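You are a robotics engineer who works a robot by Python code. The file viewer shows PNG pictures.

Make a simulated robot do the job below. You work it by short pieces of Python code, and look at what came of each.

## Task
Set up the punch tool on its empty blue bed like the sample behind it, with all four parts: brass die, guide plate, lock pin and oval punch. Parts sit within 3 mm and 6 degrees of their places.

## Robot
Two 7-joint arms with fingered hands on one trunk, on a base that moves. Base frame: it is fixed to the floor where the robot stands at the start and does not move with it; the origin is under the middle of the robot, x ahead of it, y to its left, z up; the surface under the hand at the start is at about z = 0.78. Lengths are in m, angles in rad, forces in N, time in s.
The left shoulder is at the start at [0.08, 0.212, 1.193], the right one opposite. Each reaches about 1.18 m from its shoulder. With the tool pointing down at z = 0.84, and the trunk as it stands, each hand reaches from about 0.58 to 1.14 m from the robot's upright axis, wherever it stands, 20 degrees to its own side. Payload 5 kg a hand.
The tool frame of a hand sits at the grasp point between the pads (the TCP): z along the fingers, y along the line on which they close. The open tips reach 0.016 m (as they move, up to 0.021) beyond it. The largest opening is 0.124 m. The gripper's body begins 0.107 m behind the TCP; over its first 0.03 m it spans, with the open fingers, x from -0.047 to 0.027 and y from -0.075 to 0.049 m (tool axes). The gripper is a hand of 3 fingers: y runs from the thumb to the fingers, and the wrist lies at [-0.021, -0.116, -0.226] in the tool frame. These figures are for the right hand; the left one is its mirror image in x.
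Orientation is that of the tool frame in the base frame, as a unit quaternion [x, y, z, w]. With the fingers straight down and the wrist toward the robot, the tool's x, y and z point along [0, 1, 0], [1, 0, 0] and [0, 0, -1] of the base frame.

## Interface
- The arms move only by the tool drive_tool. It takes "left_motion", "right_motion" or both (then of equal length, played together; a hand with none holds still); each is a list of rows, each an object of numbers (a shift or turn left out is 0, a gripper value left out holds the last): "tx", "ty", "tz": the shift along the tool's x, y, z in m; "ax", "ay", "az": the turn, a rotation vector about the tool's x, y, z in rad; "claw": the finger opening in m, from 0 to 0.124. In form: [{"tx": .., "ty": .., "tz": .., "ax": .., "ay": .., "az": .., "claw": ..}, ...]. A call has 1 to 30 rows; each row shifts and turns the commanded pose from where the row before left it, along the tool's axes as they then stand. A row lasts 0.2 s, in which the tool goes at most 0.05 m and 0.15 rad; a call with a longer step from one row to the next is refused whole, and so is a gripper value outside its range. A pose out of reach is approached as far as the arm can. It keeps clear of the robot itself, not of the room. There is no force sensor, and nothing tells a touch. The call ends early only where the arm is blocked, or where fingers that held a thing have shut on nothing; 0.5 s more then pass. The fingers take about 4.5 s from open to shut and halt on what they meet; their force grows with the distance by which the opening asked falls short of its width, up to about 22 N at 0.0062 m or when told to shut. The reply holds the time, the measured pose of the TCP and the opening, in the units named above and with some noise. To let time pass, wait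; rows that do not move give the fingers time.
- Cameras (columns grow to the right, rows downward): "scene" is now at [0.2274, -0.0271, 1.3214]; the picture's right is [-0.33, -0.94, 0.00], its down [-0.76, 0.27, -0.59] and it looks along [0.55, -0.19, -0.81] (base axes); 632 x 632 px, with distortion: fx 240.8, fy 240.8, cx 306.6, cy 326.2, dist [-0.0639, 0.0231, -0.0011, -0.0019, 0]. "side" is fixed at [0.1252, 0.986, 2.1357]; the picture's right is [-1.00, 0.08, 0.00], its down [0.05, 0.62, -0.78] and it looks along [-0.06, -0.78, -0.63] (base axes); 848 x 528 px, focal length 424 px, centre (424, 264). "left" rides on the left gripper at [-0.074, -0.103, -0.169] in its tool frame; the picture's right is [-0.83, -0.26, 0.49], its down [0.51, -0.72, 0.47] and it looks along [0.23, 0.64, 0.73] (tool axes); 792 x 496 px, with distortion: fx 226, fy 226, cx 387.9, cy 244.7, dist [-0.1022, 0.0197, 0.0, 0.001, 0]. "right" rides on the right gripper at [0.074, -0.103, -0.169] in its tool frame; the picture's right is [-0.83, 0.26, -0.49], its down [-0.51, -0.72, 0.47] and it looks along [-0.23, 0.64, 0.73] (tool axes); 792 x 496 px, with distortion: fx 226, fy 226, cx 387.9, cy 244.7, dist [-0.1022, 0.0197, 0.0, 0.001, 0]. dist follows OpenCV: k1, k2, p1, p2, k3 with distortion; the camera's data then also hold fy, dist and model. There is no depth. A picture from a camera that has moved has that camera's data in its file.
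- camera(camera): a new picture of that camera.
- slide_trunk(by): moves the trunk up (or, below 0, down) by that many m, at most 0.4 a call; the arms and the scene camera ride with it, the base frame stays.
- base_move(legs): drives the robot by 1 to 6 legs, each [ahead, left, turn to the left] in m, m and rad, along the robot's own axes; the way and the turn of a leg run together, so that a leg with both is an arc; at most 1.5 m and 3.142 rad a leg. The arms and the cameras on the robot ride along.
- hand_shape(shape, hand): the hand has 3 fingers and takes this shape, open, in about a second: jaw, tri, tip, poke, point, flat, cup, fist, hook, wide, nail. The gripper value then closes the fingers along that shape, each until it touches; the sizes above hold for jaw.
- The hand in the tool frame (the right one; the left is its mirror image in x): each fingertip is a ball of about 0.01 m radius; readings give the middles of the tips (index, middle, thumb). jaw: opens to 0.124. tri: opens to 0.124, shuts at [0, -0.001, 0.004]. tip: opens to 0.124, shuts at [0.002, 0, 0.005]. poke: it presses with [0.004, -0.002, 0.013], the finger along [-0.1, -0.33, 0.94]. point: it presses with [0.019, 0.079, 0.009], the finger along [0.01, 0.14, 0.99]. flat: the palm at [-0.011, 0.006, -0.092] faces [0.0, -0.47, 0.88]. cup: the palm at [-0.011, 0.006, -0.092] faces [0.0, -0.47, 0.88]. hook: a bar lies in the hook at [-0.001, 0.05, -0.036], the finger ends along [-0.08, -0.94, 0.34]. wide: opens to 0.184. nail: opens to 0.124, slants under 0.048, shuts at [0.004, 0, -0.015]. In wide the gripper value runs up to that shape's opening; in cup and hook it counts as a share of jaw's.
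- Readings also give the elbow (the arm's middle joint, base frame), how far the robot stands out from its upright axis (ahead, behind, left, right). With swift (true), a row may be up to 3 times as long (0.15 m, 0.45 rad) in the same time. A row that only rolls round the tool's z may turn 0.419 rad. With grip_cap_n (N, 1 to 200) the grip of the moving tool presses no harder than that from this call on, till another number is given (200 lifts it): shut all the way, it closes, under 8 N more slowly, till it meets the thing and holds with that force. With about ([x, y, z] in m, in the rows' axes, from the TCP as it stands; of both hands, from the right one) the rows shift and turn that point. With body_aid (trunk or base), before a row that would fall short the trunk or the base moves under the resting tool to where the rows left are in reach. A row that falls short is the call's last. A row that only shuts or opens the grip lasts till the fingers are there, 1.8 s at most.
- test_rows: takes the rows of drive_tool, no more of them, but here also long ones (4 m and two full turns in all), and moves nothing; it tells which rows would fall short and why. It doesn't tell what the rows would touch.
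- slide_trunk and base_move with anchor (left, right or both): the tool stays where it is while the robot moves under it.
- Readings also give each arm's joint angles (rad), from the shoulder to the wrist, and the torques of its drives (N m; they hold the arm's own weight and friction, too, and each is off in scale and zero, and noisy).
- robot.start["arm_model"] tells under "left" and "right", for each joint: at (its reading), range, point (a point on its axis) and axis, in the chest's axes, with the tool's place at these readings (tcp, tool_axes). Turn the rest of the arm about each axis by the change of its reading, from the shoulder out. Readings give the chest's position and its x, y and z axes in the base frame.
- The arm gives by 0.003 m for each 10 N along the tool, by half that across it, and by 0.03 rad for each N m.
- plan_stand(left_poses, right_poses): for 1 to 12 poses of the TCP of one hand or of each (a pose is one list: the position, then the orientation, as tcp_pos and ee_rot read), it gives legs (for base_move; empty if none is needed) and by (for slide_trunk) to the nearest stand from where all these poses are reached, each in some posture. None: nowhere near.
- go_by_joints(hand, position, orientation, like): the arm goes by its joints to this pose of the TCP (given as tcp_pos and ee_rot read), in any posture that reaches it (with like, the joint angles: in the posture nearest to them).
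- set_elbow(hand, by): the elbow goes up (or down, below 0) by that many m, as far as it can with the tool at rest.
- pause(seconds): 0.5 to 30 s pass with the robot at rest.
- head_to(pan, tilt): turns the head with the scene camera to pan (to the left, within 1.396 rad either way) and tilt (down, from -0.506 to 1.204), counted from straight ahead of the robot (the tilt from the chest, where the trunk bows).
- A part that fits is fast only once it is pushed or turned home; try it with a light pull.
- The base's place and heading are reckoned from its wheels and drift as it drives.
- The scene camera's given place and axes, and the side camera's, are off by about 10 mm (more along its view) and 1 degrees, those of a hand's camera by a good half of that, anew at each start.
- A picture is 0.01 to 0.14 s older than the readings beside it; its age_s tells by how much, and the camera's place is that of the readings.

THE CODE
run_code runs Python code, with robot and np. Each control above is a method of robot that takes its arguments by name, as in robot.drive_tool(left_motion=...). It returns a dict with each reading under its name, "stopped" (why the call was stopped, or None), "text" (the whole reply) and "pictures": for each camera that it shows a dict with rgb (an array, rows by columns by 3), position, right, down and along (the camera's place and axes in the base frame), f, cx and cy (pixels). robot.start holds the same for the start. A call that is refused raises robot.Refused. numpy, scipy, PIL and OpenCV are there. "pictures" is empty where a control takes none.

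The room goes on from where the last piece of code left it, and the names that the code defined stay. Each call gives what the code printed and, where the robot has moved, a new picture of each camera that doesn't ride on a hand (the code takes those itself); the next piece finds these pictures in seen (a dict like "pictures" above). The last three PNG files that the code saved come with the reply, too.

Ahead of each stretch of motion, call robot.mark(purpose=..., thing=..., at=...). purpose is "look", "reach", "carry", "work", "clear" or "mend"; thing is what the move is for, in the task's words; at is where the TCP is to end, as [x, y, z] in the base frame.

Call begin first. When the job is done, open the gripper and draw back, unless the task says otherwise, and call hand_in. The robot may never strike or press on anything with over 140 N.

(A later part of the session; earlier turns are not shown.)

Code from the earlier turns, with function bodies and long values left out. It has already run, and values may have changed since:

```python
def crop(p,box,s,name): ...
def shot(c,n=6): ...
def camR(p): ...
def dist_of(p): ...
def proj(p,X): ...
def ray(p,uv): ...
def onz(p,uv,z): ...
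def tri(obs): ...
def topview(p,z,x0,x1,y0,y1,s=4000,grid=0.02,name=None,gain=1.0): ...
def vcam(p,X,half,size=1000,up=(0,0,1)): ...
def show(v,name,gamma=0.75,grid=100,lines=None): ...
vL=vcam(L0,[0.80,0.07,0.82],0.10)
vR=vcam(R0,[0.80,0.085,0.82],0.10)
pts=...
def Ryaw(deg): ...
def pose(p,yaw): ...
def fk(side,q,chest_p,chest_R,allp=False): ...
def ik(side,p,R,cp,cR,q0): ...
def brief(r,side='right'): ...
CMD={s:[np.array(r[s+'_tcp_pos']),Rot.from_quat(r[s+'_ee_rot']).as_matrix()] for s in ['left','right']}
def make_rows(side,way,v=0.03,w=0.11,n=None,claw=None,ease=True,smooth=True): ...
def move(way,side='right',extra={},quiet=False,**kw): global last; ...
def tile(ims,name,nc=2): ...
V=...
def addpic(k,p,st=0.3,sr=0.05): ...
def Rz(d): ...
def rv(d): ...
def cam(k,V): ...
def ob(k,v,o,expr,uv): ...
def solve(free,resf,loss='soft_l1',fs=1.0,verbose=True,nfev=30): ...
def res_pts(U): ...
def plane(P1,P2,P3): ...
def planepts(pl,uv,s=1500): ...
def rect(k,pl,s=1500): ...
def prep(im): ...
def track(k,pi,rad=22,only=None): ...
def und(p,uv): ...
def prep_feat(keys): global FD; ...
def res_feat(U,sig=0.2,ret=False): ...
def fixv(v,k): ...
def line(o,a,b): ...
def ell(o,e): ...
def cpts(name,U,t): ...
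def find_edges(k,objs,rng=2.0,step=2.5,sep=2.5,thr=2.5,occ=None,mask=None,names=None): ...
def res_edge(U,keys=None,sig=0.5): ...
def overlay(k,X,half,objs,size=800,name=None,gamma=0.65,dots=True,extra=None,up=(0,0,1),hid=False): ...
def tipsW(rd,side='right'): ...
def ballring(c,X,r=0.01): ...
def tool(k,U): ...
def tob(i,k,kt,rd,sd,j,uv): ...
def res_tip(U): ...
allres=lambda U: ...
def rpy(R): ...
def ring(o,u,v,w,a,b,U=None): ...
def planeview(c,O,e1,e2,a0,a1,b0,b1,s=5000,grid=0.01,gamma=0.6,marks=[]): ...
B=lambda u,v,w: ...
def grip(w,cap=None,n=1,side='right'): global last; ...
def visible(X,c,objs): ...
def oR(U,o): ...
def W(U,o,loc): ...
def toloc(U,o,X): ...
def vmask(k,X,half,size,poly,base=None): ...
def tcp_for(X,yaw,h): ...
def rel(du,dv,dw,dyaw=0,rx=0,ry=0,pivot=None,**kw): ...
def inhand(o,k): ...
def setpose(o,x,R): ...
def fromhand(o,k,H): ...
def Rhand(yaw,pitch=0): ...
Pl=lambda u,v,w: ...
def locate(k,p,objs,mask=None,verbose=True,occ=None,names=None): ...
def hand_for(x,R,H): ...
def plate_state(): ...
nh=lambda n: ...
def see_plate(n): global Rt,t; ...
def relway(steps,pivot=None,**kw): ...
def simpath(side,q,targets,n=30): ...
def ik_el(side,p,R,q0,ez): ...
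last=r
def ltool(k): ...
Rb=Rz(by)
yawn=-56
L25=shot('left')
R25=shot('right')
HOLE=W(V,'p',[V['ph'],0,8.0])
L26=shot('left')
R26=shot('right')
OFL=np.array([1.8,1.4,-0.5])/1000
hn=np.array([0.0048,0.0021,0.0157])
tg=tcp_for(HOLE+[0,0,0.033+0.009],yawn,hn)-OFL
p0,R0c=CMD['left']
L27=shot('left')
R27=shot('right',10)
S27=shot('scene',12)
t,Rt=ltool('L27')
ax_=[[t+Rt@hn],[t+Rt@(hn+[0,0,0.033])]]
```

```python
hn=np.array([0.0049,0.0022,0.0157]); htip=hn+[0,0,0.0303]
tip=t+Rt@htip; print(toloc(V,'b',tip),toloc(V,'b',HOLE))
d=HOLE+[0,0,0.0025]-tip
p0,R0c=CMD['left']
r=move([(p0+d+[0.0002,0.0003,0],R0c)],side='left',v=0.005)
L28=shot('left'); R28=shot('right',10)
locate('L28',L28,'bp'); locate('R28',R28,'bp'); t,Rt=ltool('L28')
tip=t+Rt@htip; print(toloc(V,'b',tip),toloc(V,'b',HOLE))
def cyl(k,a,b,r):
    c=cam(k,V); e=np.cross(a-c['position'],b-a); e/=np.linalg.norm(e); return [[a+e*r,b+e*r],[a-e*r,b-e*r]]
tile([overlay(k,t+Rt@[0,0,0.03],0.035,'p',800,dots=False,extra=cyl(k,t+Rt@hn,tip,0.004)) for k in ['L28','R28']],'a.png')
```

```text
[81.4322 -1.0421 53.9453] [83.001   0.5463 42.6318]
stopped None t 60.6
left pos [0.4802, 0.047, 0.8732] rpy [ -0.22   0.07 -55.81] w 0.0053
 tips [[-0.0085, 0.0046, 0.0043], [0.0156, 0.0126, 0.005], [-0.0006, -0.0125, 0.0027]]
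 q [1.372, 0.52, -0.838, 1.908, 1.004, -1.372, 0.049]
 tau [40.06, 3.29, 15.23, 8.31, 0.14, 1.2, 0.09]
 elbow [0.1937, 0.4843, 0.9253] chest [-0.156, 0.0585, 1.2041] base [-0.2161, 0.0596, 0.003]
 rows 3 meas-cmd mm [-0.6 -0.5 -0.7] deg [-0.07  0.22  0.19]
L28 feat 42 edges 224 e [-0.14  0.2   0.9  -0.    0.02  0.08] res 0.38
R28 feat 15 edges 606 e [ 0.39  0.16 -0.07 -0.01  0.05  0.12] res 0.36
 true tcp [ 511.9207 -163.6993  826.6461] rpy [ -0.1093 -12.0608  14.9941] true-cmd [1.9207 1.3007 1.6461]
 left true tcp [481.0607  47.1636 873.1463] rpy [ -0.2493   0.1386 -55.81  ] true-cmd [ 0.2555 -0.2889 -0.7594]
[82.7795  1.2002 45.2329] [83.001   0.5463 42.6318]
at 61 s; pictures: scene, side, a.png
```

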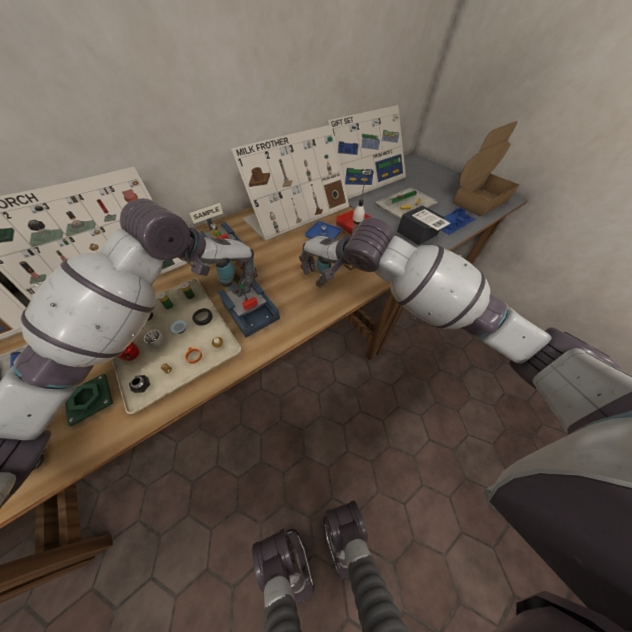

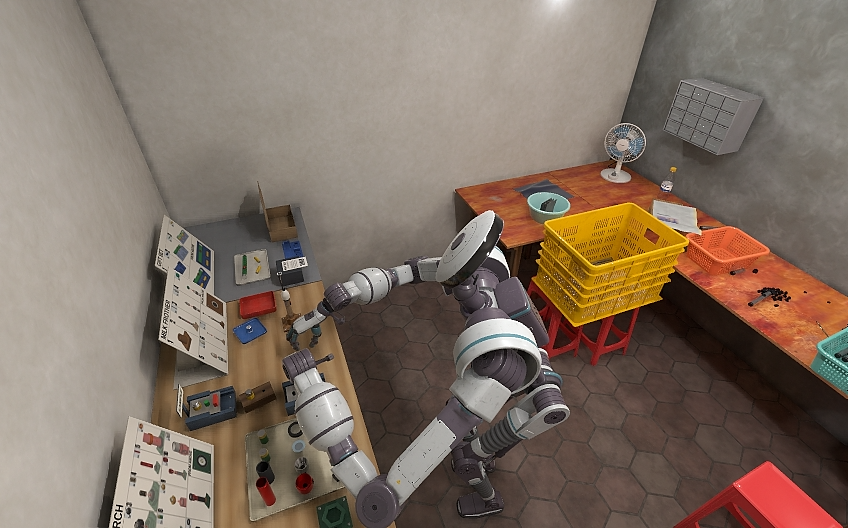

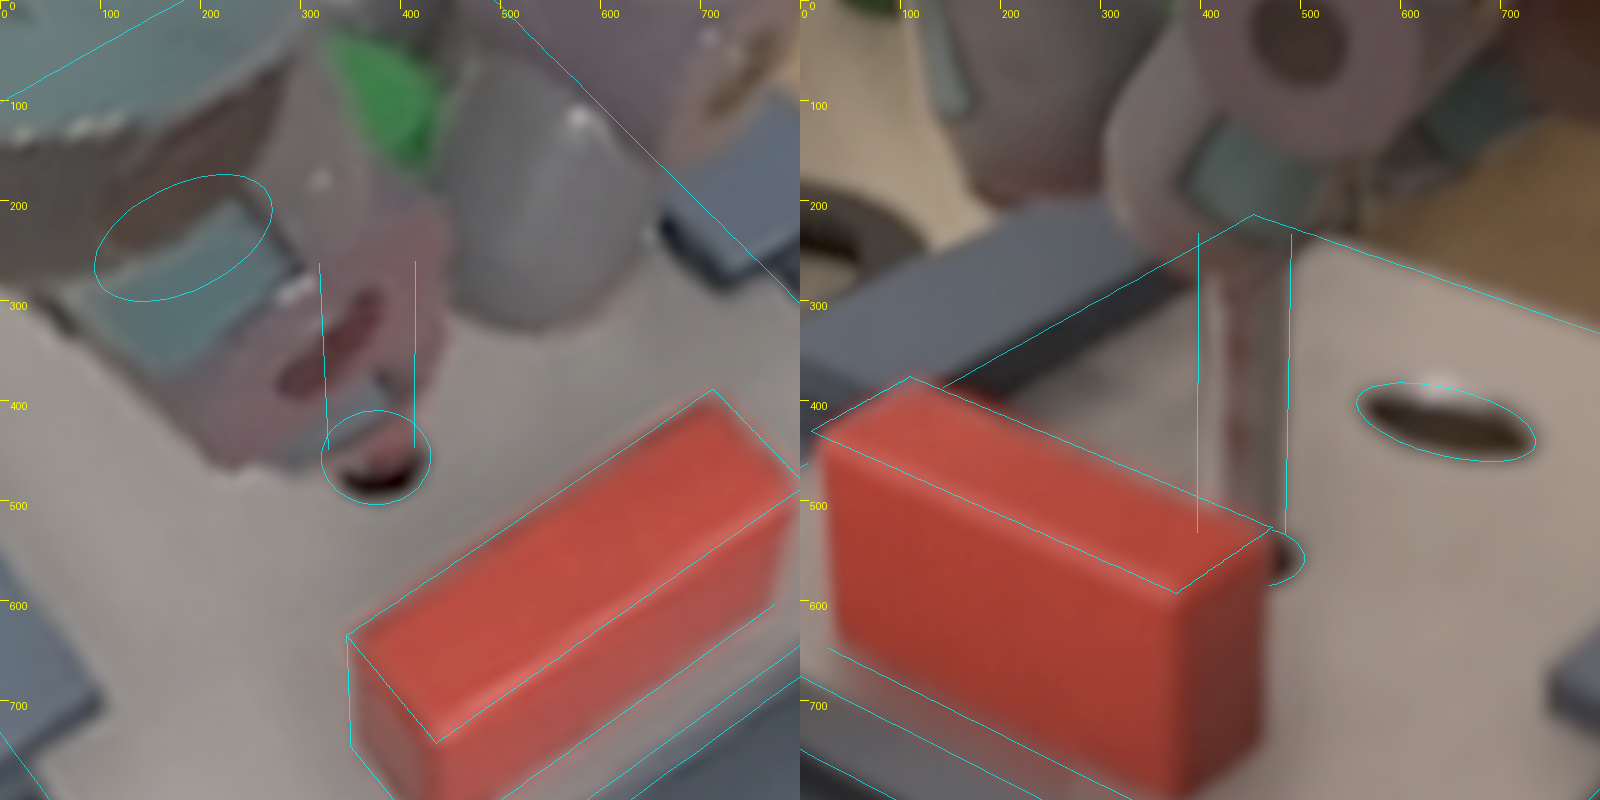

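```python
def lrel(steps,**kw):
    p,R=CMD['left']; return move([(p+Rb@np.array(s_,float)/1000,R) for s_ in steps],side='left',smooth=False,**kw)
r=lrel([(0.3,-0.7,-3),(0.3,-0.9,-21)],v=0.004)
def see_pin(n):
    global t,Rt
    a,b=shot('left'),shot('right')
    locate(f'L{n}',a,'bp'); locate(f'R{n}',b,'bp'); t,Rt=ltool(f'L{n}')
    tip=t+Rt@htip; print(toloc(V,'b',tip),toloc(V,'b',HOLE))
    tile([overlay(k,t+Rt@[0,0,0.015],0.04,'p',800,dots=False,extra=cyl(k,t+Rt@hn,tip,0.004)) for k in [f'L{n}',f'R{n}']],'a.png')
see_pin(29)
```

```text
stopped None t 62.3
left pos [0.4818, 0.0474, 0.8525] rpy [ -0.22   0.07 -55.92] w 0.0046
 tips [[-0.0072, 0.0046, 0.0035], [0.0163, 0.0142, 0.0048], [-0.0006, -0.0125, 0.0027]]
 q [1.347, 0.52, -0.846, 1.892, 0.988, -1.342, 0.03]
 tau [41.15, 4.5, 14.05, 7.78, -0.19, 1.36, 0.07]
 elbow [0.1896, 0.4854, 0.9185] chest [-0.1562, 0.0583, 1.2041] base [-0.2161, 0.0596, 0.003]
 rows 7 meas-cmd mm [ 0.4  0.7 -0.4] deg [-0.07  0.22  0.08]
L29 feat 42 edges 272 e [-0.81  0.93  1.11 -0.07 -0.    0.02] res 0.35
R29 feat 17 edges 594 e [ 0.32  0.1  -0.04 -0.02  0.06  0.12] res 0.38
 true tcp [ 511.7627 -163.8526  826.6511] rpy [ -0.1153 -12.0695  14.981 ] true-cmd [1.7627 1.1474 1.6511]
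 left true tcp [482.3023  47.401  852.2167] rpy [ -0.318    0.1737 -55.8349] true-cmd [ 0.946   0.7208 -0.6889]
[83.9748  1.0712 24.2965] [83.001   0.5463 42.6318]
at 62 s; pictures: scene, side, a.png
```

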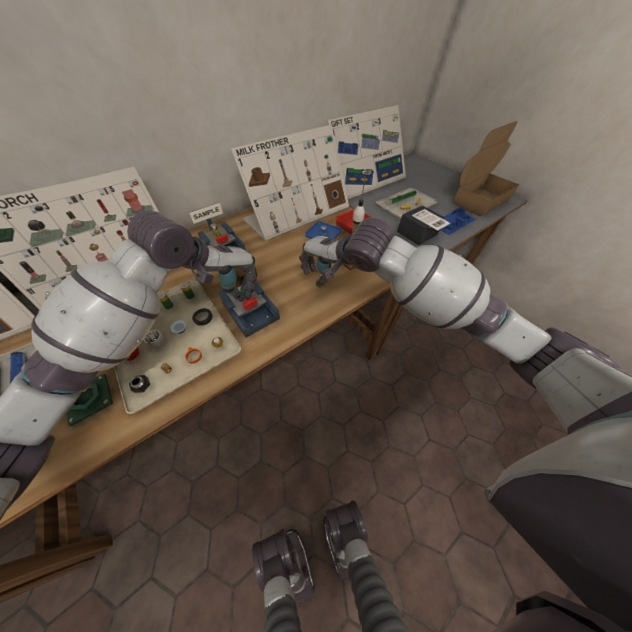

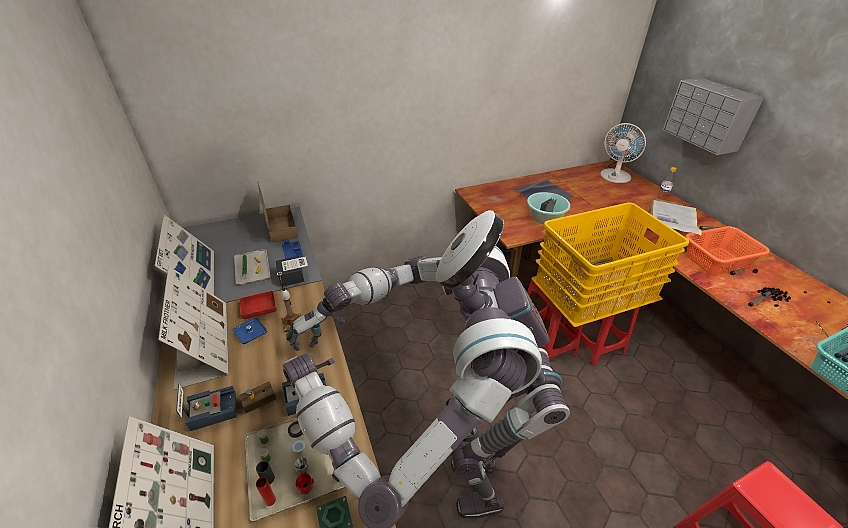

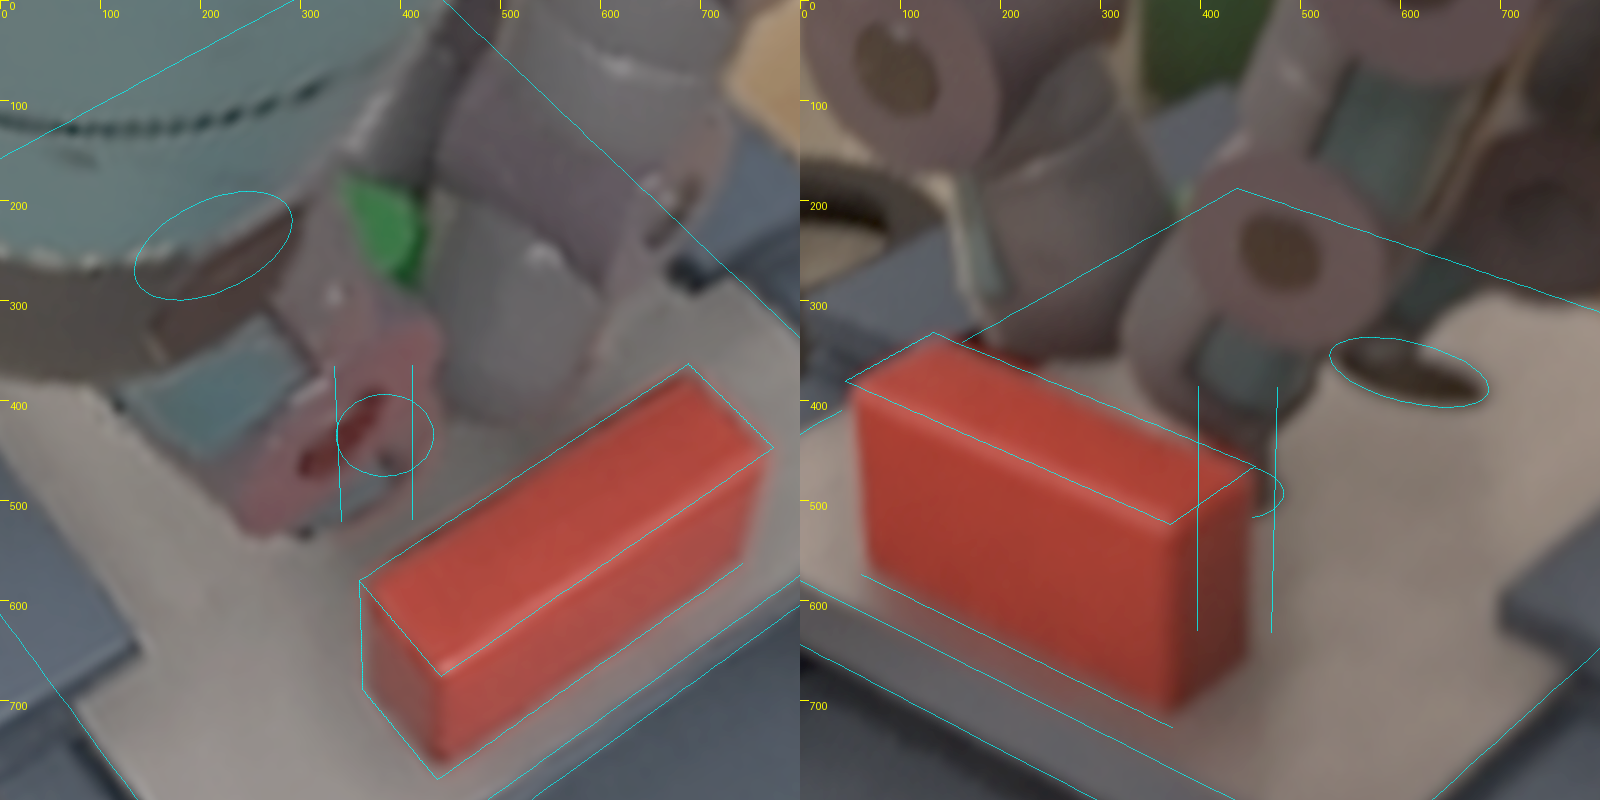

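```python
robot.mark(purpose='work',thing='lock pin',at=list(map(float,tcp_for(HOLE,yawn,hn))))
r=lrel([(-1.1,-0.9,-2),(-1.2,-1.0,-13)],v=0.003)
see_pin(30)
```

```text
stopped None t 63.8
left pos [0.4815, 0.0453, 0.8399] rpy [ -0.19   0.18 -55.92] w 0.0045
 tips [[-0.0072, 0.0046, 0.0035], [0.0155, 0.0126, 0.0042], [-0.0012, -0.0121, 0.0028]]
 q [1.332, 0.518, -0.855, 1.887, 0.972, -1.326, 0.026]
 tau [40.99, 4.88, 14.74, 8.1, -0.39, 1.36, 0.1]
 elbow [0.185, 0.4849, 0.9104] chest [-0.1553, 0.0594, 1.2037] base [-0.2162, 0.0596, 0.003]
 rows 6 meas-cmd mm [ 1.  -0.1 -0. ] deg [0.04 0.25 0.08]
L30 feat 42 edges 272 e [-1.19  0.17  0.96 -0.12  0.06 -0.05] res 0.37
R30 feat 18 edges 586 e [ 0.37  0.14 -0.07 -0.02  0.06  0.12] res 0.23
 true tcp [ 511.5742 -163.7194  826.9076] rpy [ -0.126  -12.0789  14.9908] true-cmd [1.5742 1.2806 1.9076]
 left true tcp [481.0169  45.4163 839.8516] rpy [ -0.2273   0.1986 -55.8267] true-cmd [ 0.5142  0.0443 -0.0541]
[82.2273 -0.4074 11.9379] [83.001   0.5463 42.6318]
at 64 s; pictures: scene, side, a.png
```

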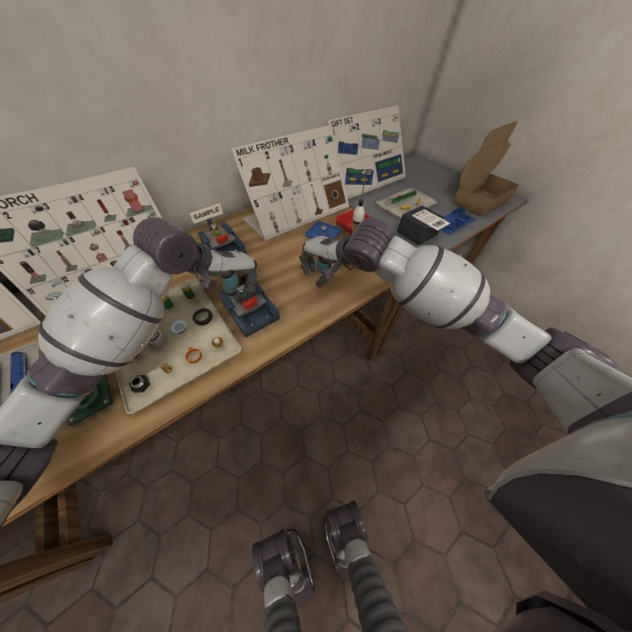

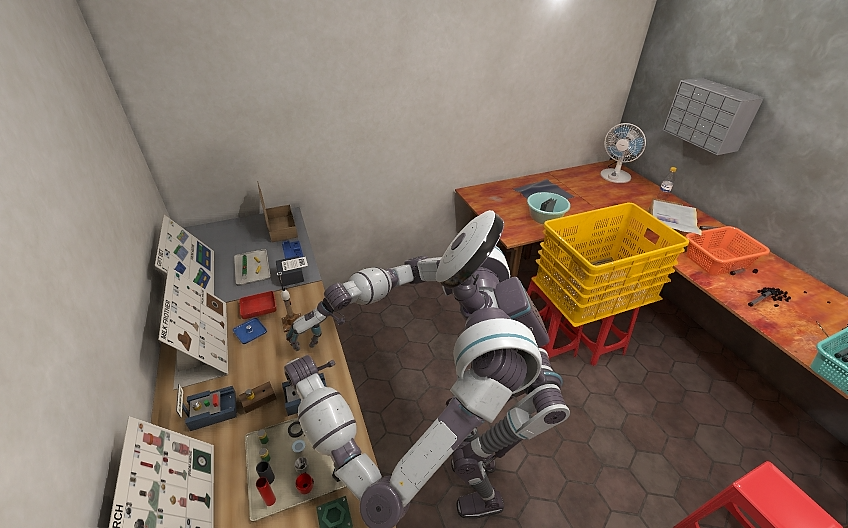

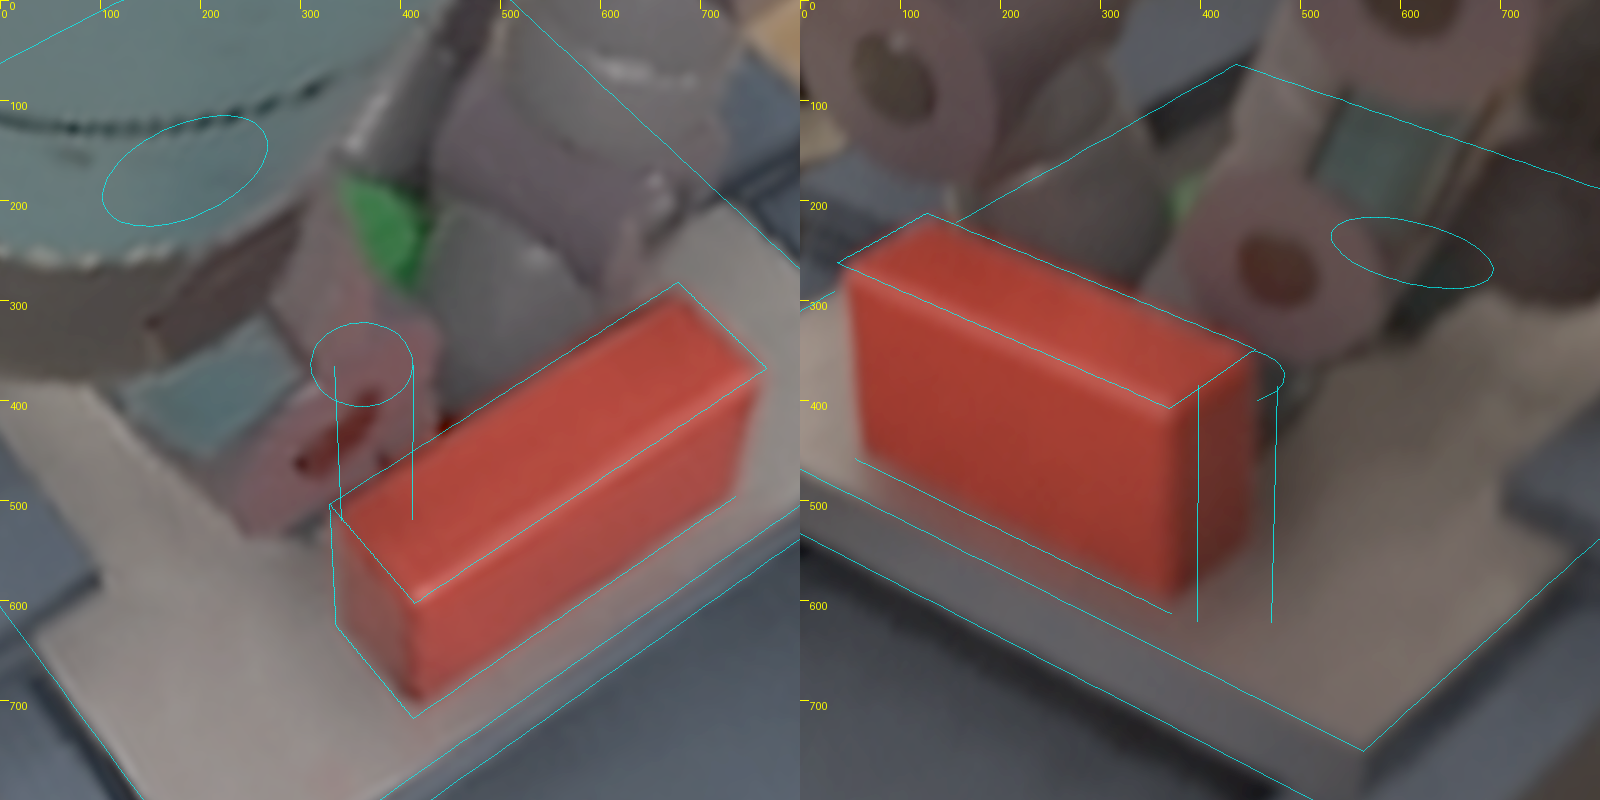

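```python
r=lrel([(0.4,0.4,-2.2)],n=2)
see_pin(31)
```

```text
stopped None t 64.5
left pos [0.4803, 0.0448, 0.8385] rpy [ -0.19   0.18 -55.92] w 0.0046
 tips [[-0.0072, 0.0046, 0.0035], [0.0155, 0.0126, 0.0042], [-0.0012, -0.0121, 0.0028]]
 q [1.33, 0.52, -0.853, 1.887, 0.972, -1.325, 0.024]
 tau [37.37, 5.44, 13.72, 5.31, -1.0, 0.58, -0.04]
 elbow [0.1873, 0.4874, 0.9138] chest [-0.1556, 0.0593, 1.2038] base [-0.2161, 0.0596, 0.003]
 rows 2 meas-cmd mm [-0.5 -1.1  0.8] deg [0.04 0.25 0.08]
L31 feat 43 edges 279 e [-0.81 -0.12  2.15 -0.05  0.06 -0.06] res 0.38
R31 feat 16 edges 589 e [ 0.3  -0.41  0.68  0.05  0.06  0.04] res 0.29
 true tcp [ 511.4321 -163.9265  827.0055] rpy [ -0.1214 -12.0947  14.9807] true-cmd [1.4321 1.0735 2.0055]
 left true tcp [480.958   45.4822 839.1587] rpy [ -0.1996   0.0938 -55.8733] true-cmd [ 0.1903 -0.3896  1.4531]
[82.2357 -0.4052 11.2511] [83.001   0.5463 42.6318]
at 64 s; pictures: scene, side, a.png
```

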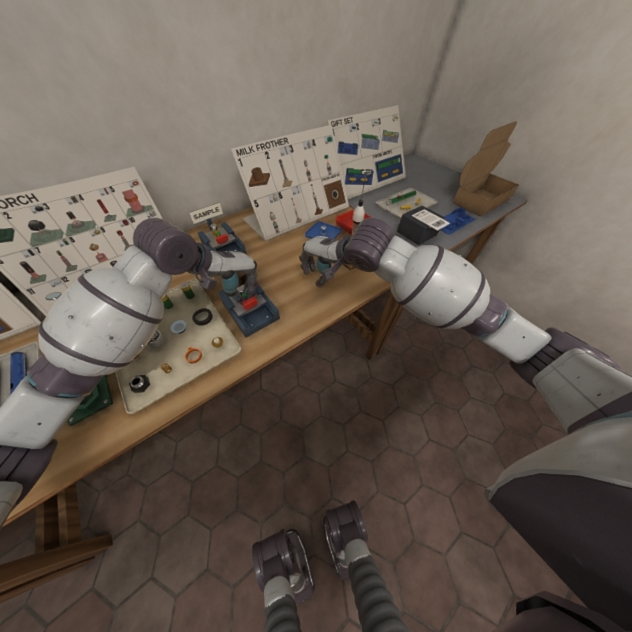

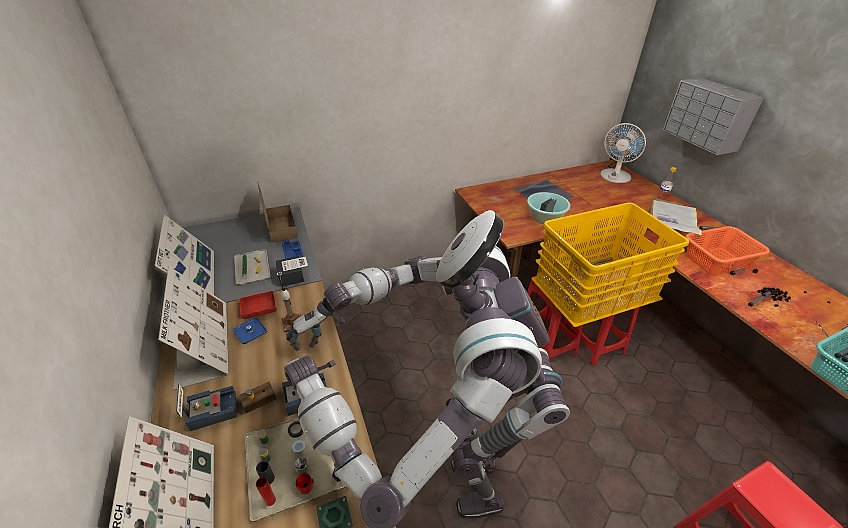

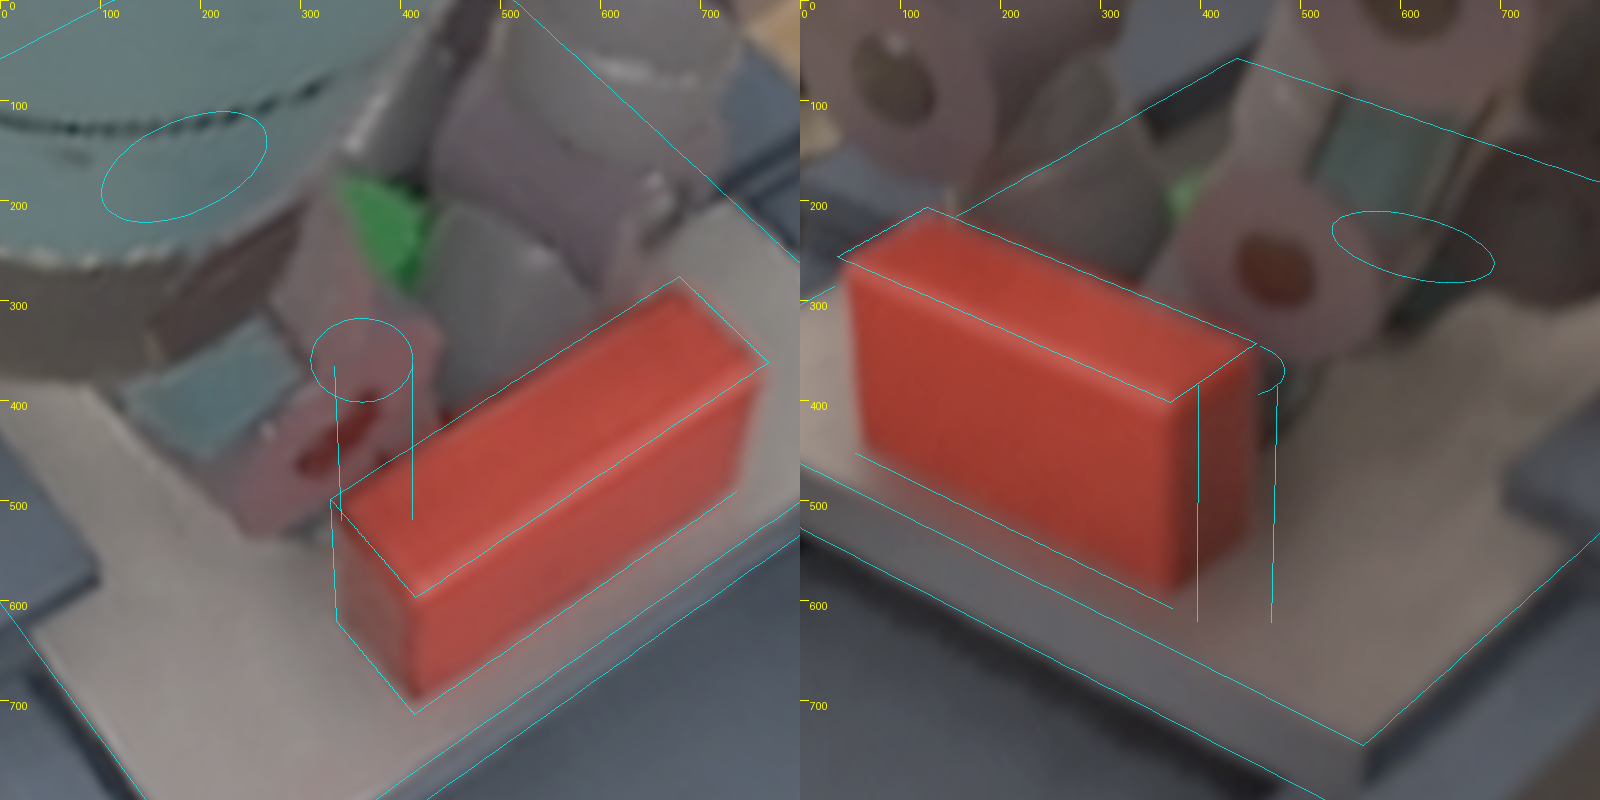

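```python
robot.mark(purpose='clear',thing='lock pin',at=list(map(float,t+[0,0,0.035])))
r=grip(0.022,None,1,'left')
yawq=-45; hq=np.array([0.0037,0.001,0.0045]); OFL=np.array([1.9,1.3,-0.3])/1000
tg=tcp_for(W(V,'q',[0,0,61.0]),yawq,hq)
robot.mark(purpose='reach',thing='oval punch',at=list(map(float,tg)))
p0,R0c=CMD['left']
way=[(p0+[0,0,0.03],yawn),(p0+[0.03,0.002,0.046],yawn+1),(tg-OFL+[-0.02,0,0.04],yawq),(tg-OFL+[0,0,0.026],yawq),(tg-OFL,yawq)]
rows,pe,Re=make_rows('left',way,v=0.022)
for row in rows[3:]: row['claw']=0.036
r=robot.drive_tool(left_motion=rows); last=r; CMD['left']=[pe,Re]; brief(r,'left')
L32=shot('left'); R32=shot('right')
locate('L32',L32,'b',occ='bp'); locate('R32',R32,'b',occ='bp'); t,Rt=ltool('L32')
print(Rt.T@(W(V,'q',[0,0,61])-t))
# plate and pin as they now sit
V.update(nx=HOLE[0]*1000,ny=HOLE[1]*1000,nZ=42.6-V['kH'])
for rng in (1.5,1):
    for k in ['L32','R32']: find_edges(k,'pn',rng,step=2,occ='bpn',names=nh)
    solve('px py pyaw nx ny nZ'.split(),lambda U:res_edge(U,['L32','R32']),verbose=rng==1)
plate_state(); print('pin top',toloc(V,'b',W(V,'n',[0,0,V['nz']])),'holes',toloc(V,'b',W(V,'p',[[V['ph'],0,8],[V['po'],0,8]])))
for n in ['pin_top','punch_top']:
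    print('sample',n,toloc(V,'s',tri([(cam('L0',V),fixv(vL,0)(pts[n][0])),(cam('R0',V),fixv(vR,0)(pts[n][1]))])[0]))
tile([overlay(k,t,0.045,'kq',800,dots=False) for k in ['L32','R32']]+[overlay(k,B(95,0,48),0.045,'bpn',800,dots=False) for k in ['L32','R32']],'a.png')
```

```text
stopped None t 66.0
left pos [0.4803, 0.045, 0.839] rpy [ -0.19   0.18 -55.92] w 0.0273
 tips [[-0.0077, 0.026, 0.0052], [0.0153, 0.0231, 0.0051], [0.0002, -0.0234, 0.0036]]
 q [1.33, 0.52, -0.853, 1.887, 0.972, -1.326, 0.024]
 tau [35.75, 3.73, 13.27, 7.67, 0.31, 0.54, 0.21]
 elbow [0.1873, 0.4874, 0.9138] chest [-0.1553, 0.0595, 1.2038] base [-0.2161, 0.0596, 0.003]
stopped None t 69.4
left pos [0.6663, 0.0563, 0.8471] rpy [ -0.06   0.15 -44.82] w 0.0354
 tips [[-0.0082, 0.0271, 0.0047], [0.0145, 0.0276, 0.0045], [0.0003, -0.0288, 0.0032]]
 q [1.511, 0.346, -0.836, 1.377, 0.942, -1.244, -0.073]
 tau [49.13, 0.54, 15.36, 9.9, 0.38, 1.27, 0.1]
 elbow [0.2561, 0.4103, 0.9565] chest [-0.1556, 0.0592, 1.2039] base [-0.2161, 0.0596, 0.003]
L32 feat 54 edges 370 e [-0.62  1.29  1.   -0.03 -0.02 -0.09] res 0.34
R32 feat 24 edges 456 e [-0.07  0.08 -0.16  0.05 -0.04  0.01] res 0.27
 true tcp [ 511.9958 -163.7568  826.6875] rpy [ -0.1234 -12.0487  14.9904] true-cmd [1.9958 1.2432 1.6875]
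 left true tcp [666.2711  57.5888 847.0777] rpy [ -0.0357   0.1916 -44.7315] true-cmd [ 0.7553  3.3076 -0.6096]
[0.0031 0.0033 0.0042]
rms 0.4462378404107402 432
px 449.16±0.03; py 36.04±0.05; pyaw 17.23±0.05; nx 486.65±0.06; ny 48.02±0.06; nZ 4.81±0.14
[[ 43.7947  44.1044  34.6318]
 [ 44.0377 -43.0153  34.6318]
 [139.8943  44.3724  34.6318]
 [140.1373 -42.7472  34.6318]] rot [0.     0.     0.1598]
pin top [83.2707  0.9924 61.5268] holes [[ 82.9583   0.6534  42.6318]
 [114.9063   0.7425  42.6318]]
sample pin_top [82.6957 -0.0871 61.2236]
sample punch_top [116.0003  -0.4634  73.2597]
at 69 s; pictures: scene, side, a.png
```

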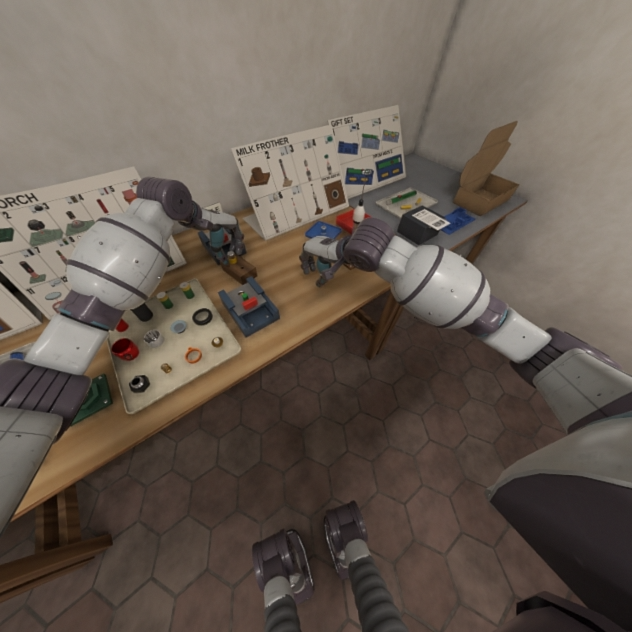

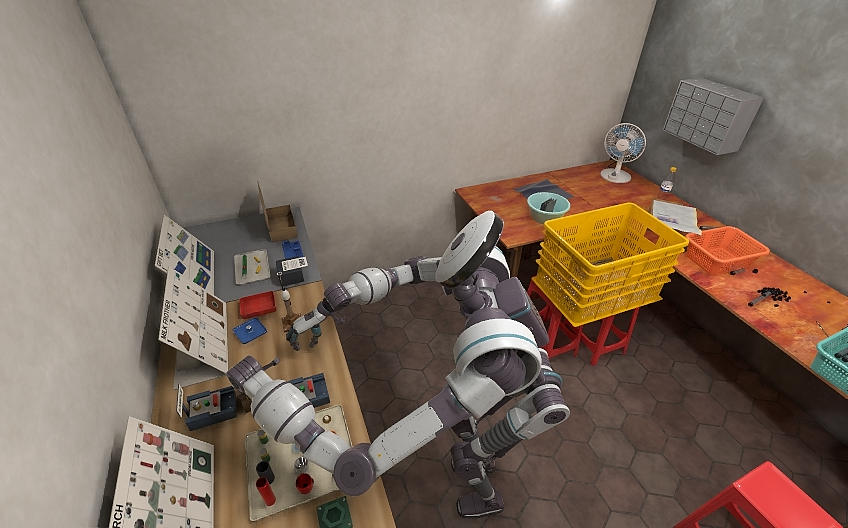

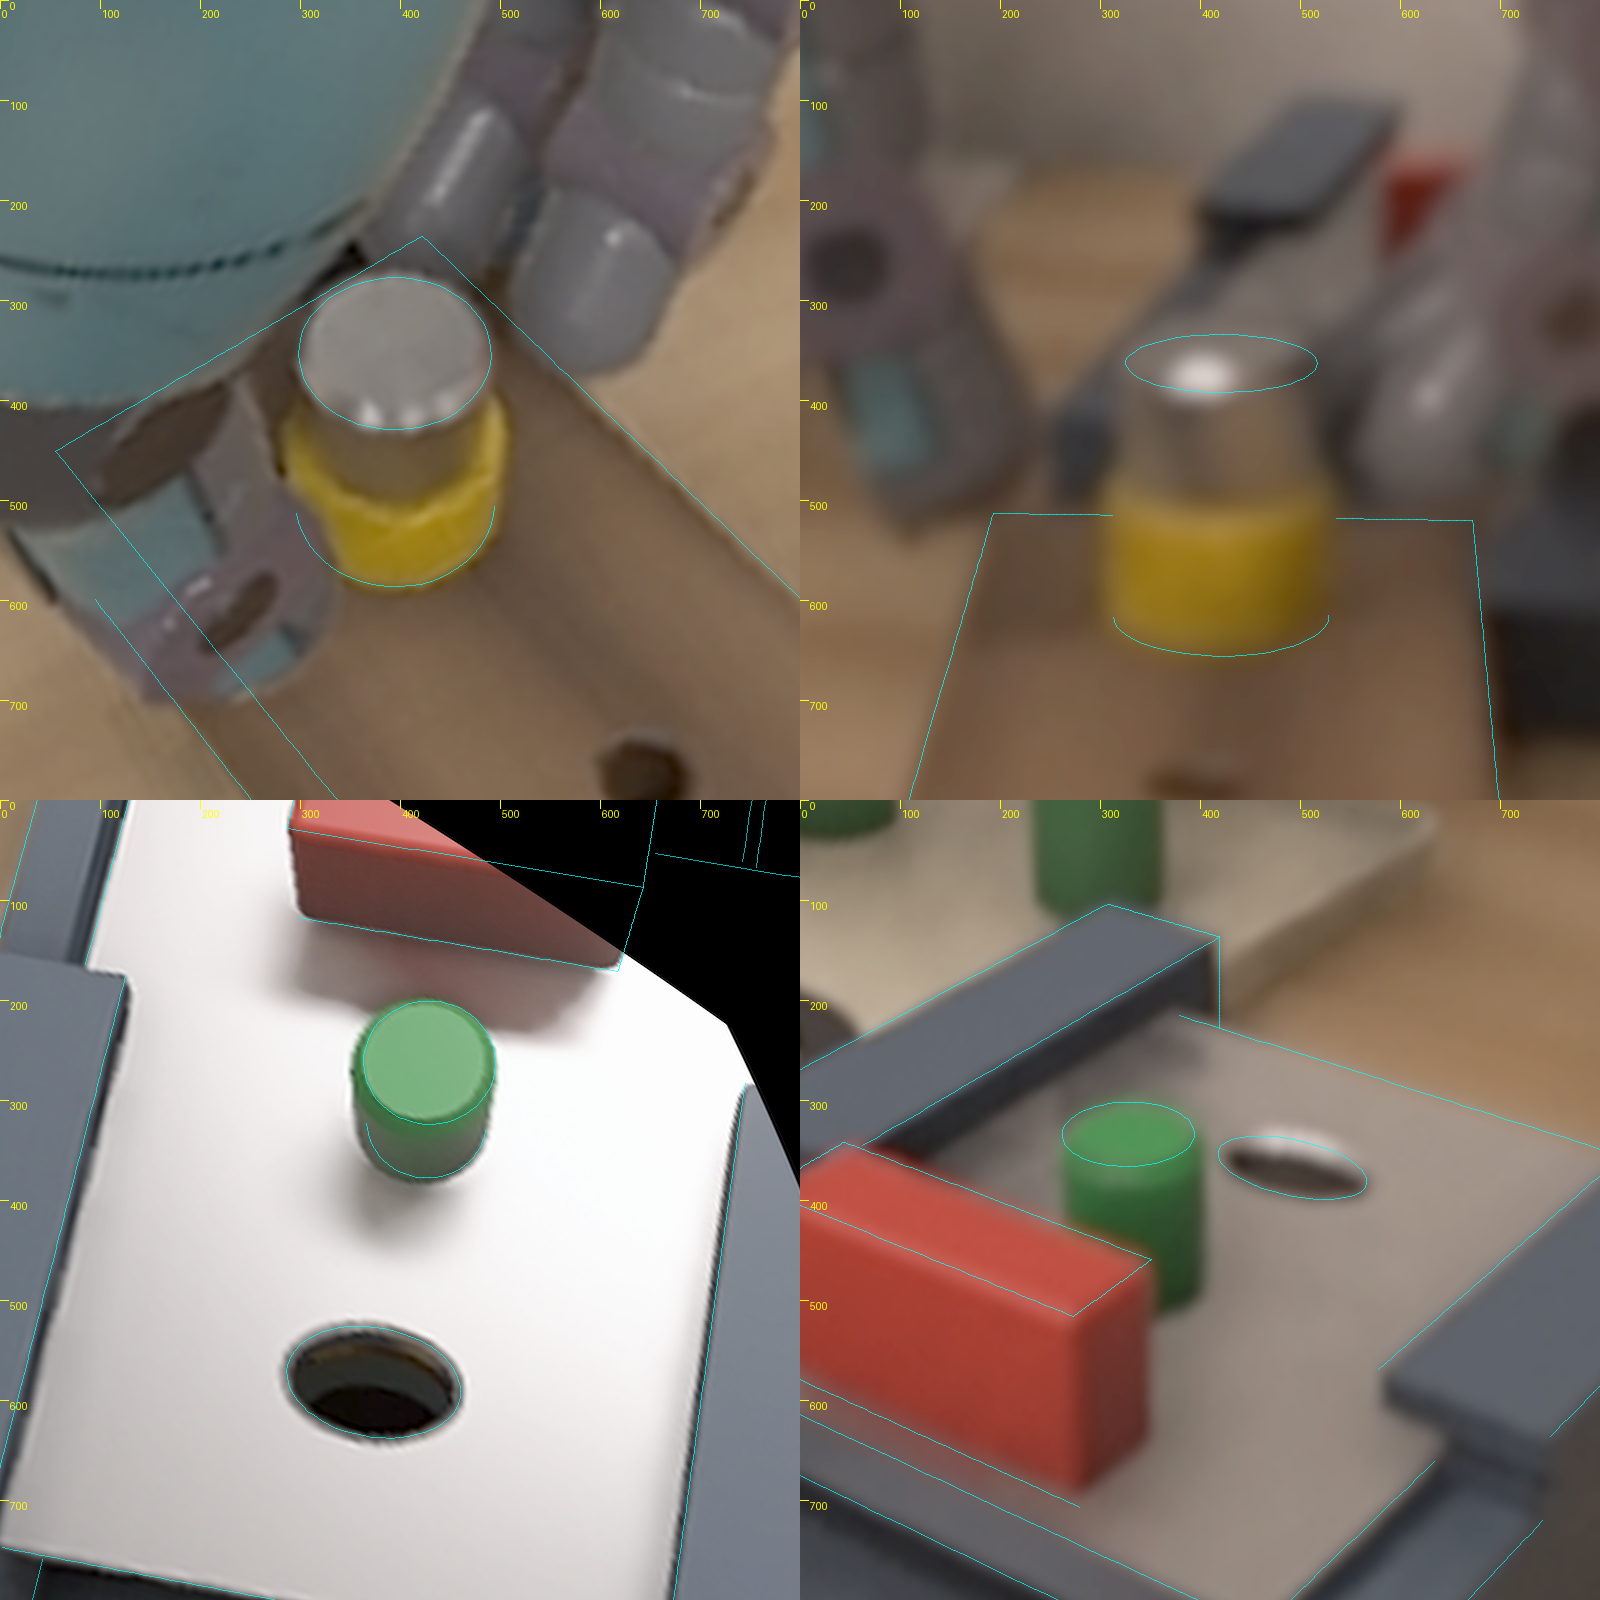

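```python
r=grip(0.0,12,2,'left')
L33=shot('left'); R33=shot('right')
locate('L33',L33,'bp'); locate('R33',R33,'bp'); t,Rt=ltool('L33')
tile([overlay(k,t,0.045,'kq',800,dots=False) for k in ['L33','R33']],'a.png')
```

```text
stopped None t 71.2
left pos [0.6662, 0.0562, 0.8468] rpy [ -0.06   0.15 -44.82] w 0.0138
 tips [[-0.0084, 0.0143, 0.0045], [0.0161, 0.015, 0.0046], [-0.0011, -0.0178, 0.0027]]
 q [1.511, 0.346, -0.836, 1.377, 0.942, -1.243, -0.073]
 tau [50.16, 0.96, 14.73, 9.15, 0.45, 0.92, 0.34]
 elbow [0.2561, 0.4103, 0.9565] chest [-0.1556, 0.0591, 1.2038] base [-0.2161, 0.0596, 0.003]
L33 feat 54 edges 525 e [-1.28  1.06  0.62 -0.07  0.08 -0.09] res 0.47
R33 feat 27 edges 615 e [-0.07  0.11 -0.13  0.05 -0.04  0.02] res 0.35
 true tcp [ 511.9957 -163.7712  826.5423] rpy [ -0.1157 -12.0479  14.9844] true-cmd [1.9957 1.2288 1.5423]
 left true tcp [666.157   57.628  847.2318] rpy [ -0.0798   0.2492 -44.7596] true-cmd [ 0.6412  3.3468 -0.4555]
at 71 s; pictures: scene, side, a.png
```

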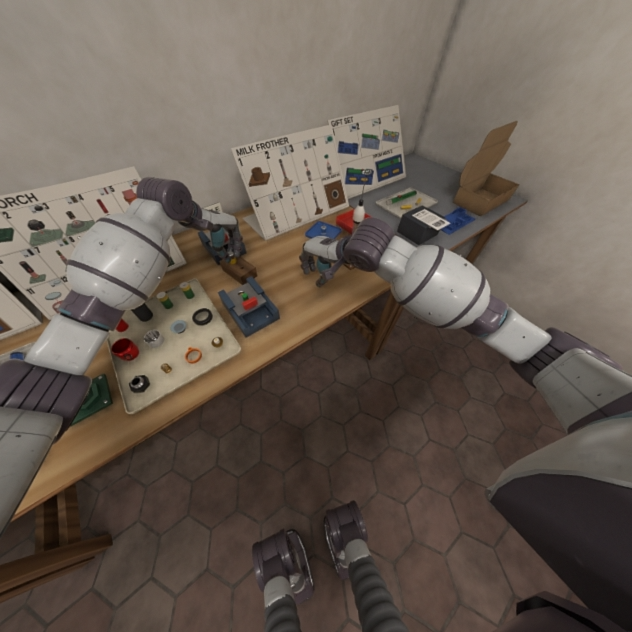

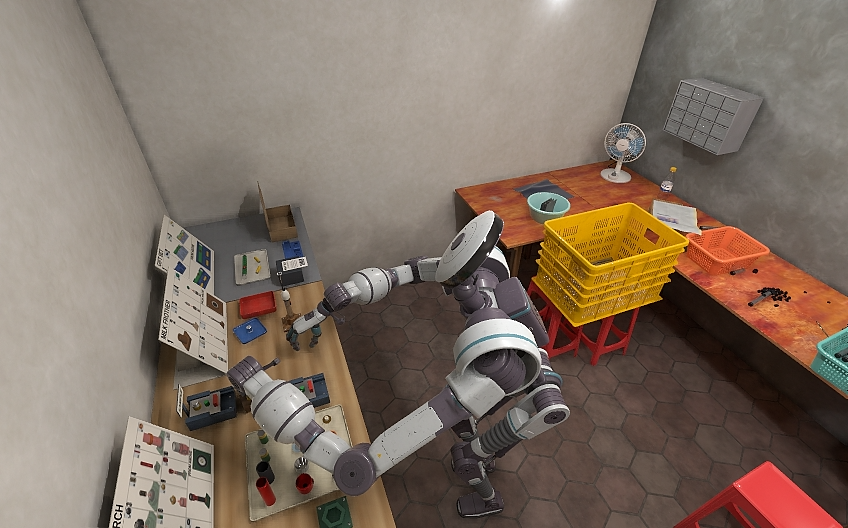

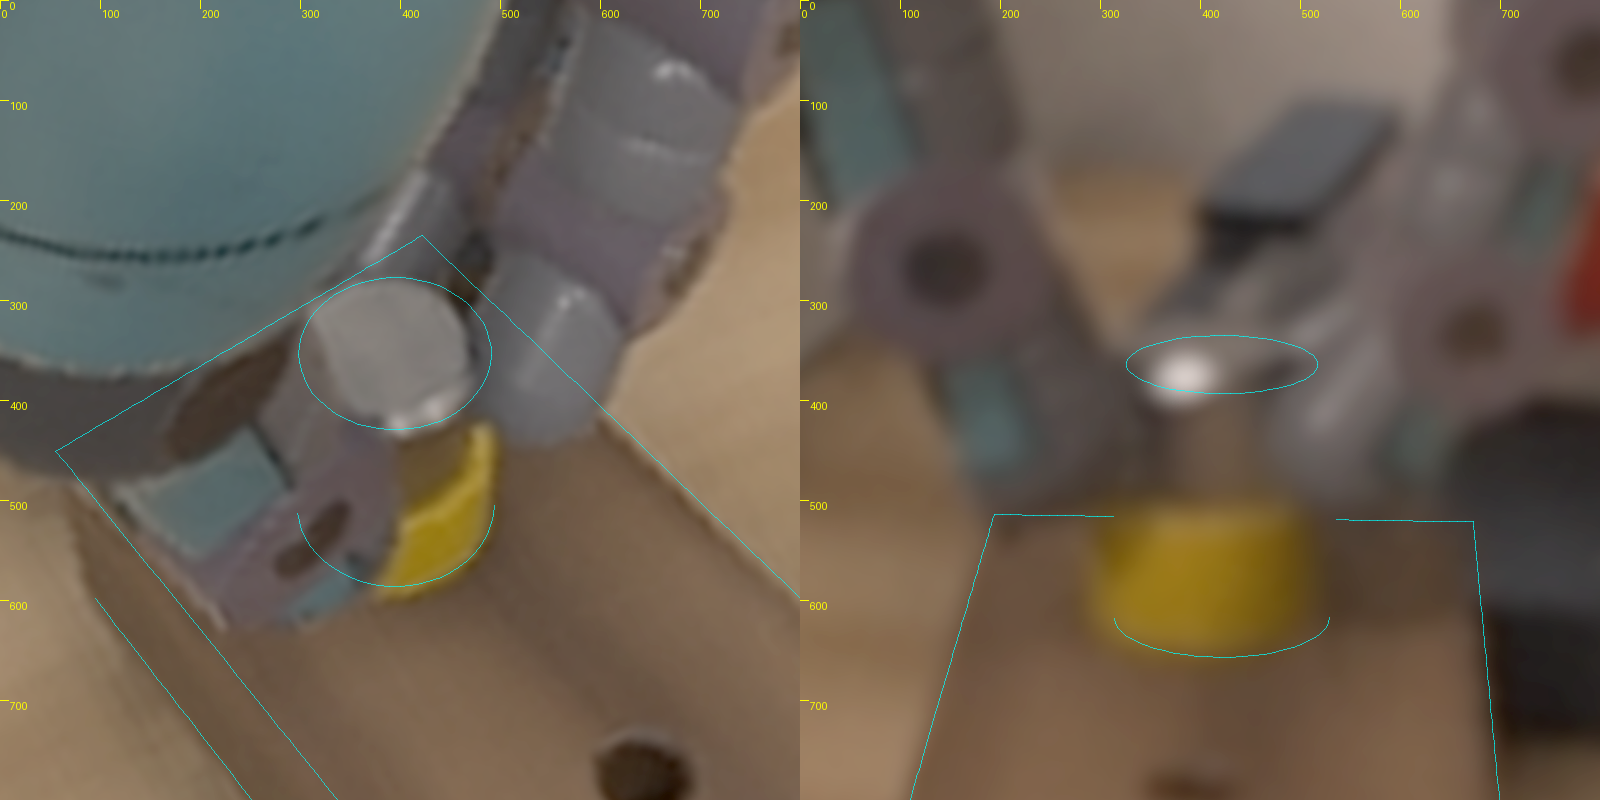

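```python
OVAL=W(V,'p',[V['po'],0,8.0])
hq=np.array([0.0033,0.0015,0.0276])
robot.mark(purpose='carry',thing='oval punch',at=list(map(float,tcp_for(OVAL,yawq,hq))))
p0,R0c=CMD['left']
r=move([(p0+[0,0,0.048],R0c)],side='left',v=0.01)
L34=shot('left'); R34=shot('right',10); S34=shot('scene',10)
locate('L34',L34,'bp'); locate('R34',R34,'bp'); locate('S34',S34,'b'); t,Rt=ltool('L34')
ax_=[[t+Rt@hq],[t+Rt@(hq+[0,0,0.028])]]
tile([overlay(k,t+Rt@[0,0,0.04],0.05,'k',800,dots=False,extra=ax_) for k in ['L34','R34','S34']]+[topview(cam('L34',V),(V['zt']+V['kH'])/1000,0.645,0.695,0.0325,0.0825,16000,0.01,None,1.7)],'a.png')
```

```text
stopped None t 73.0
left pos [0.6657, 0.0538, 0.8942] rpy [ -0.06   0.15 -44.82] w 0.0116
 tips [[-0.0091, 0.0138, 0.0042], [0.0161, 0.015, 0.0046], [0.0006, -0.017, 0.0034]]
 q [1.567, 0.347, -0.831, 1.398, 0.969, -1.3, -0.045]
 tau [51.91, 0.15, 14.9, 9.0, 0.5, 1.02, 0.3]
 elbow [0.2705, 0.4096, 0.9803] chest [-0.155, 0.0588, 1.202] base [-0.2161, 0.0596, 0.003]
 rows 7 meas-cmd mm [ 0.2 -0.5 -1.5] deg [0.06 0.15 0.18]
L34 feat 53 edges 588 e [-0.26  1.97  0.21 -0.16 -0.05 -0.06] res 0.46
R34 feat 25 edges 616 e [-0.07  0.02 -0.14  0.06 -0.03  0.02] res 0.28
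 true tcp [ 511.9609 -163.7073  826.6382] rpy [ -0.1205 -12.0618  14.9887] true-cmd [1.9609 1.2927 1.6382]
S34 feat 50 edges 58 e [-0.01 -0.32  0.44  0.    0.02 -0.01] res 0.24
 left true tcp [666.4034  55.7943 894.356 ] rpy [ -0.026    0.2011 -44.7338] true-cmd [ 0.8876  1.5131 -1.3313]
at 73 s; pictures: scene, side, a.png
```

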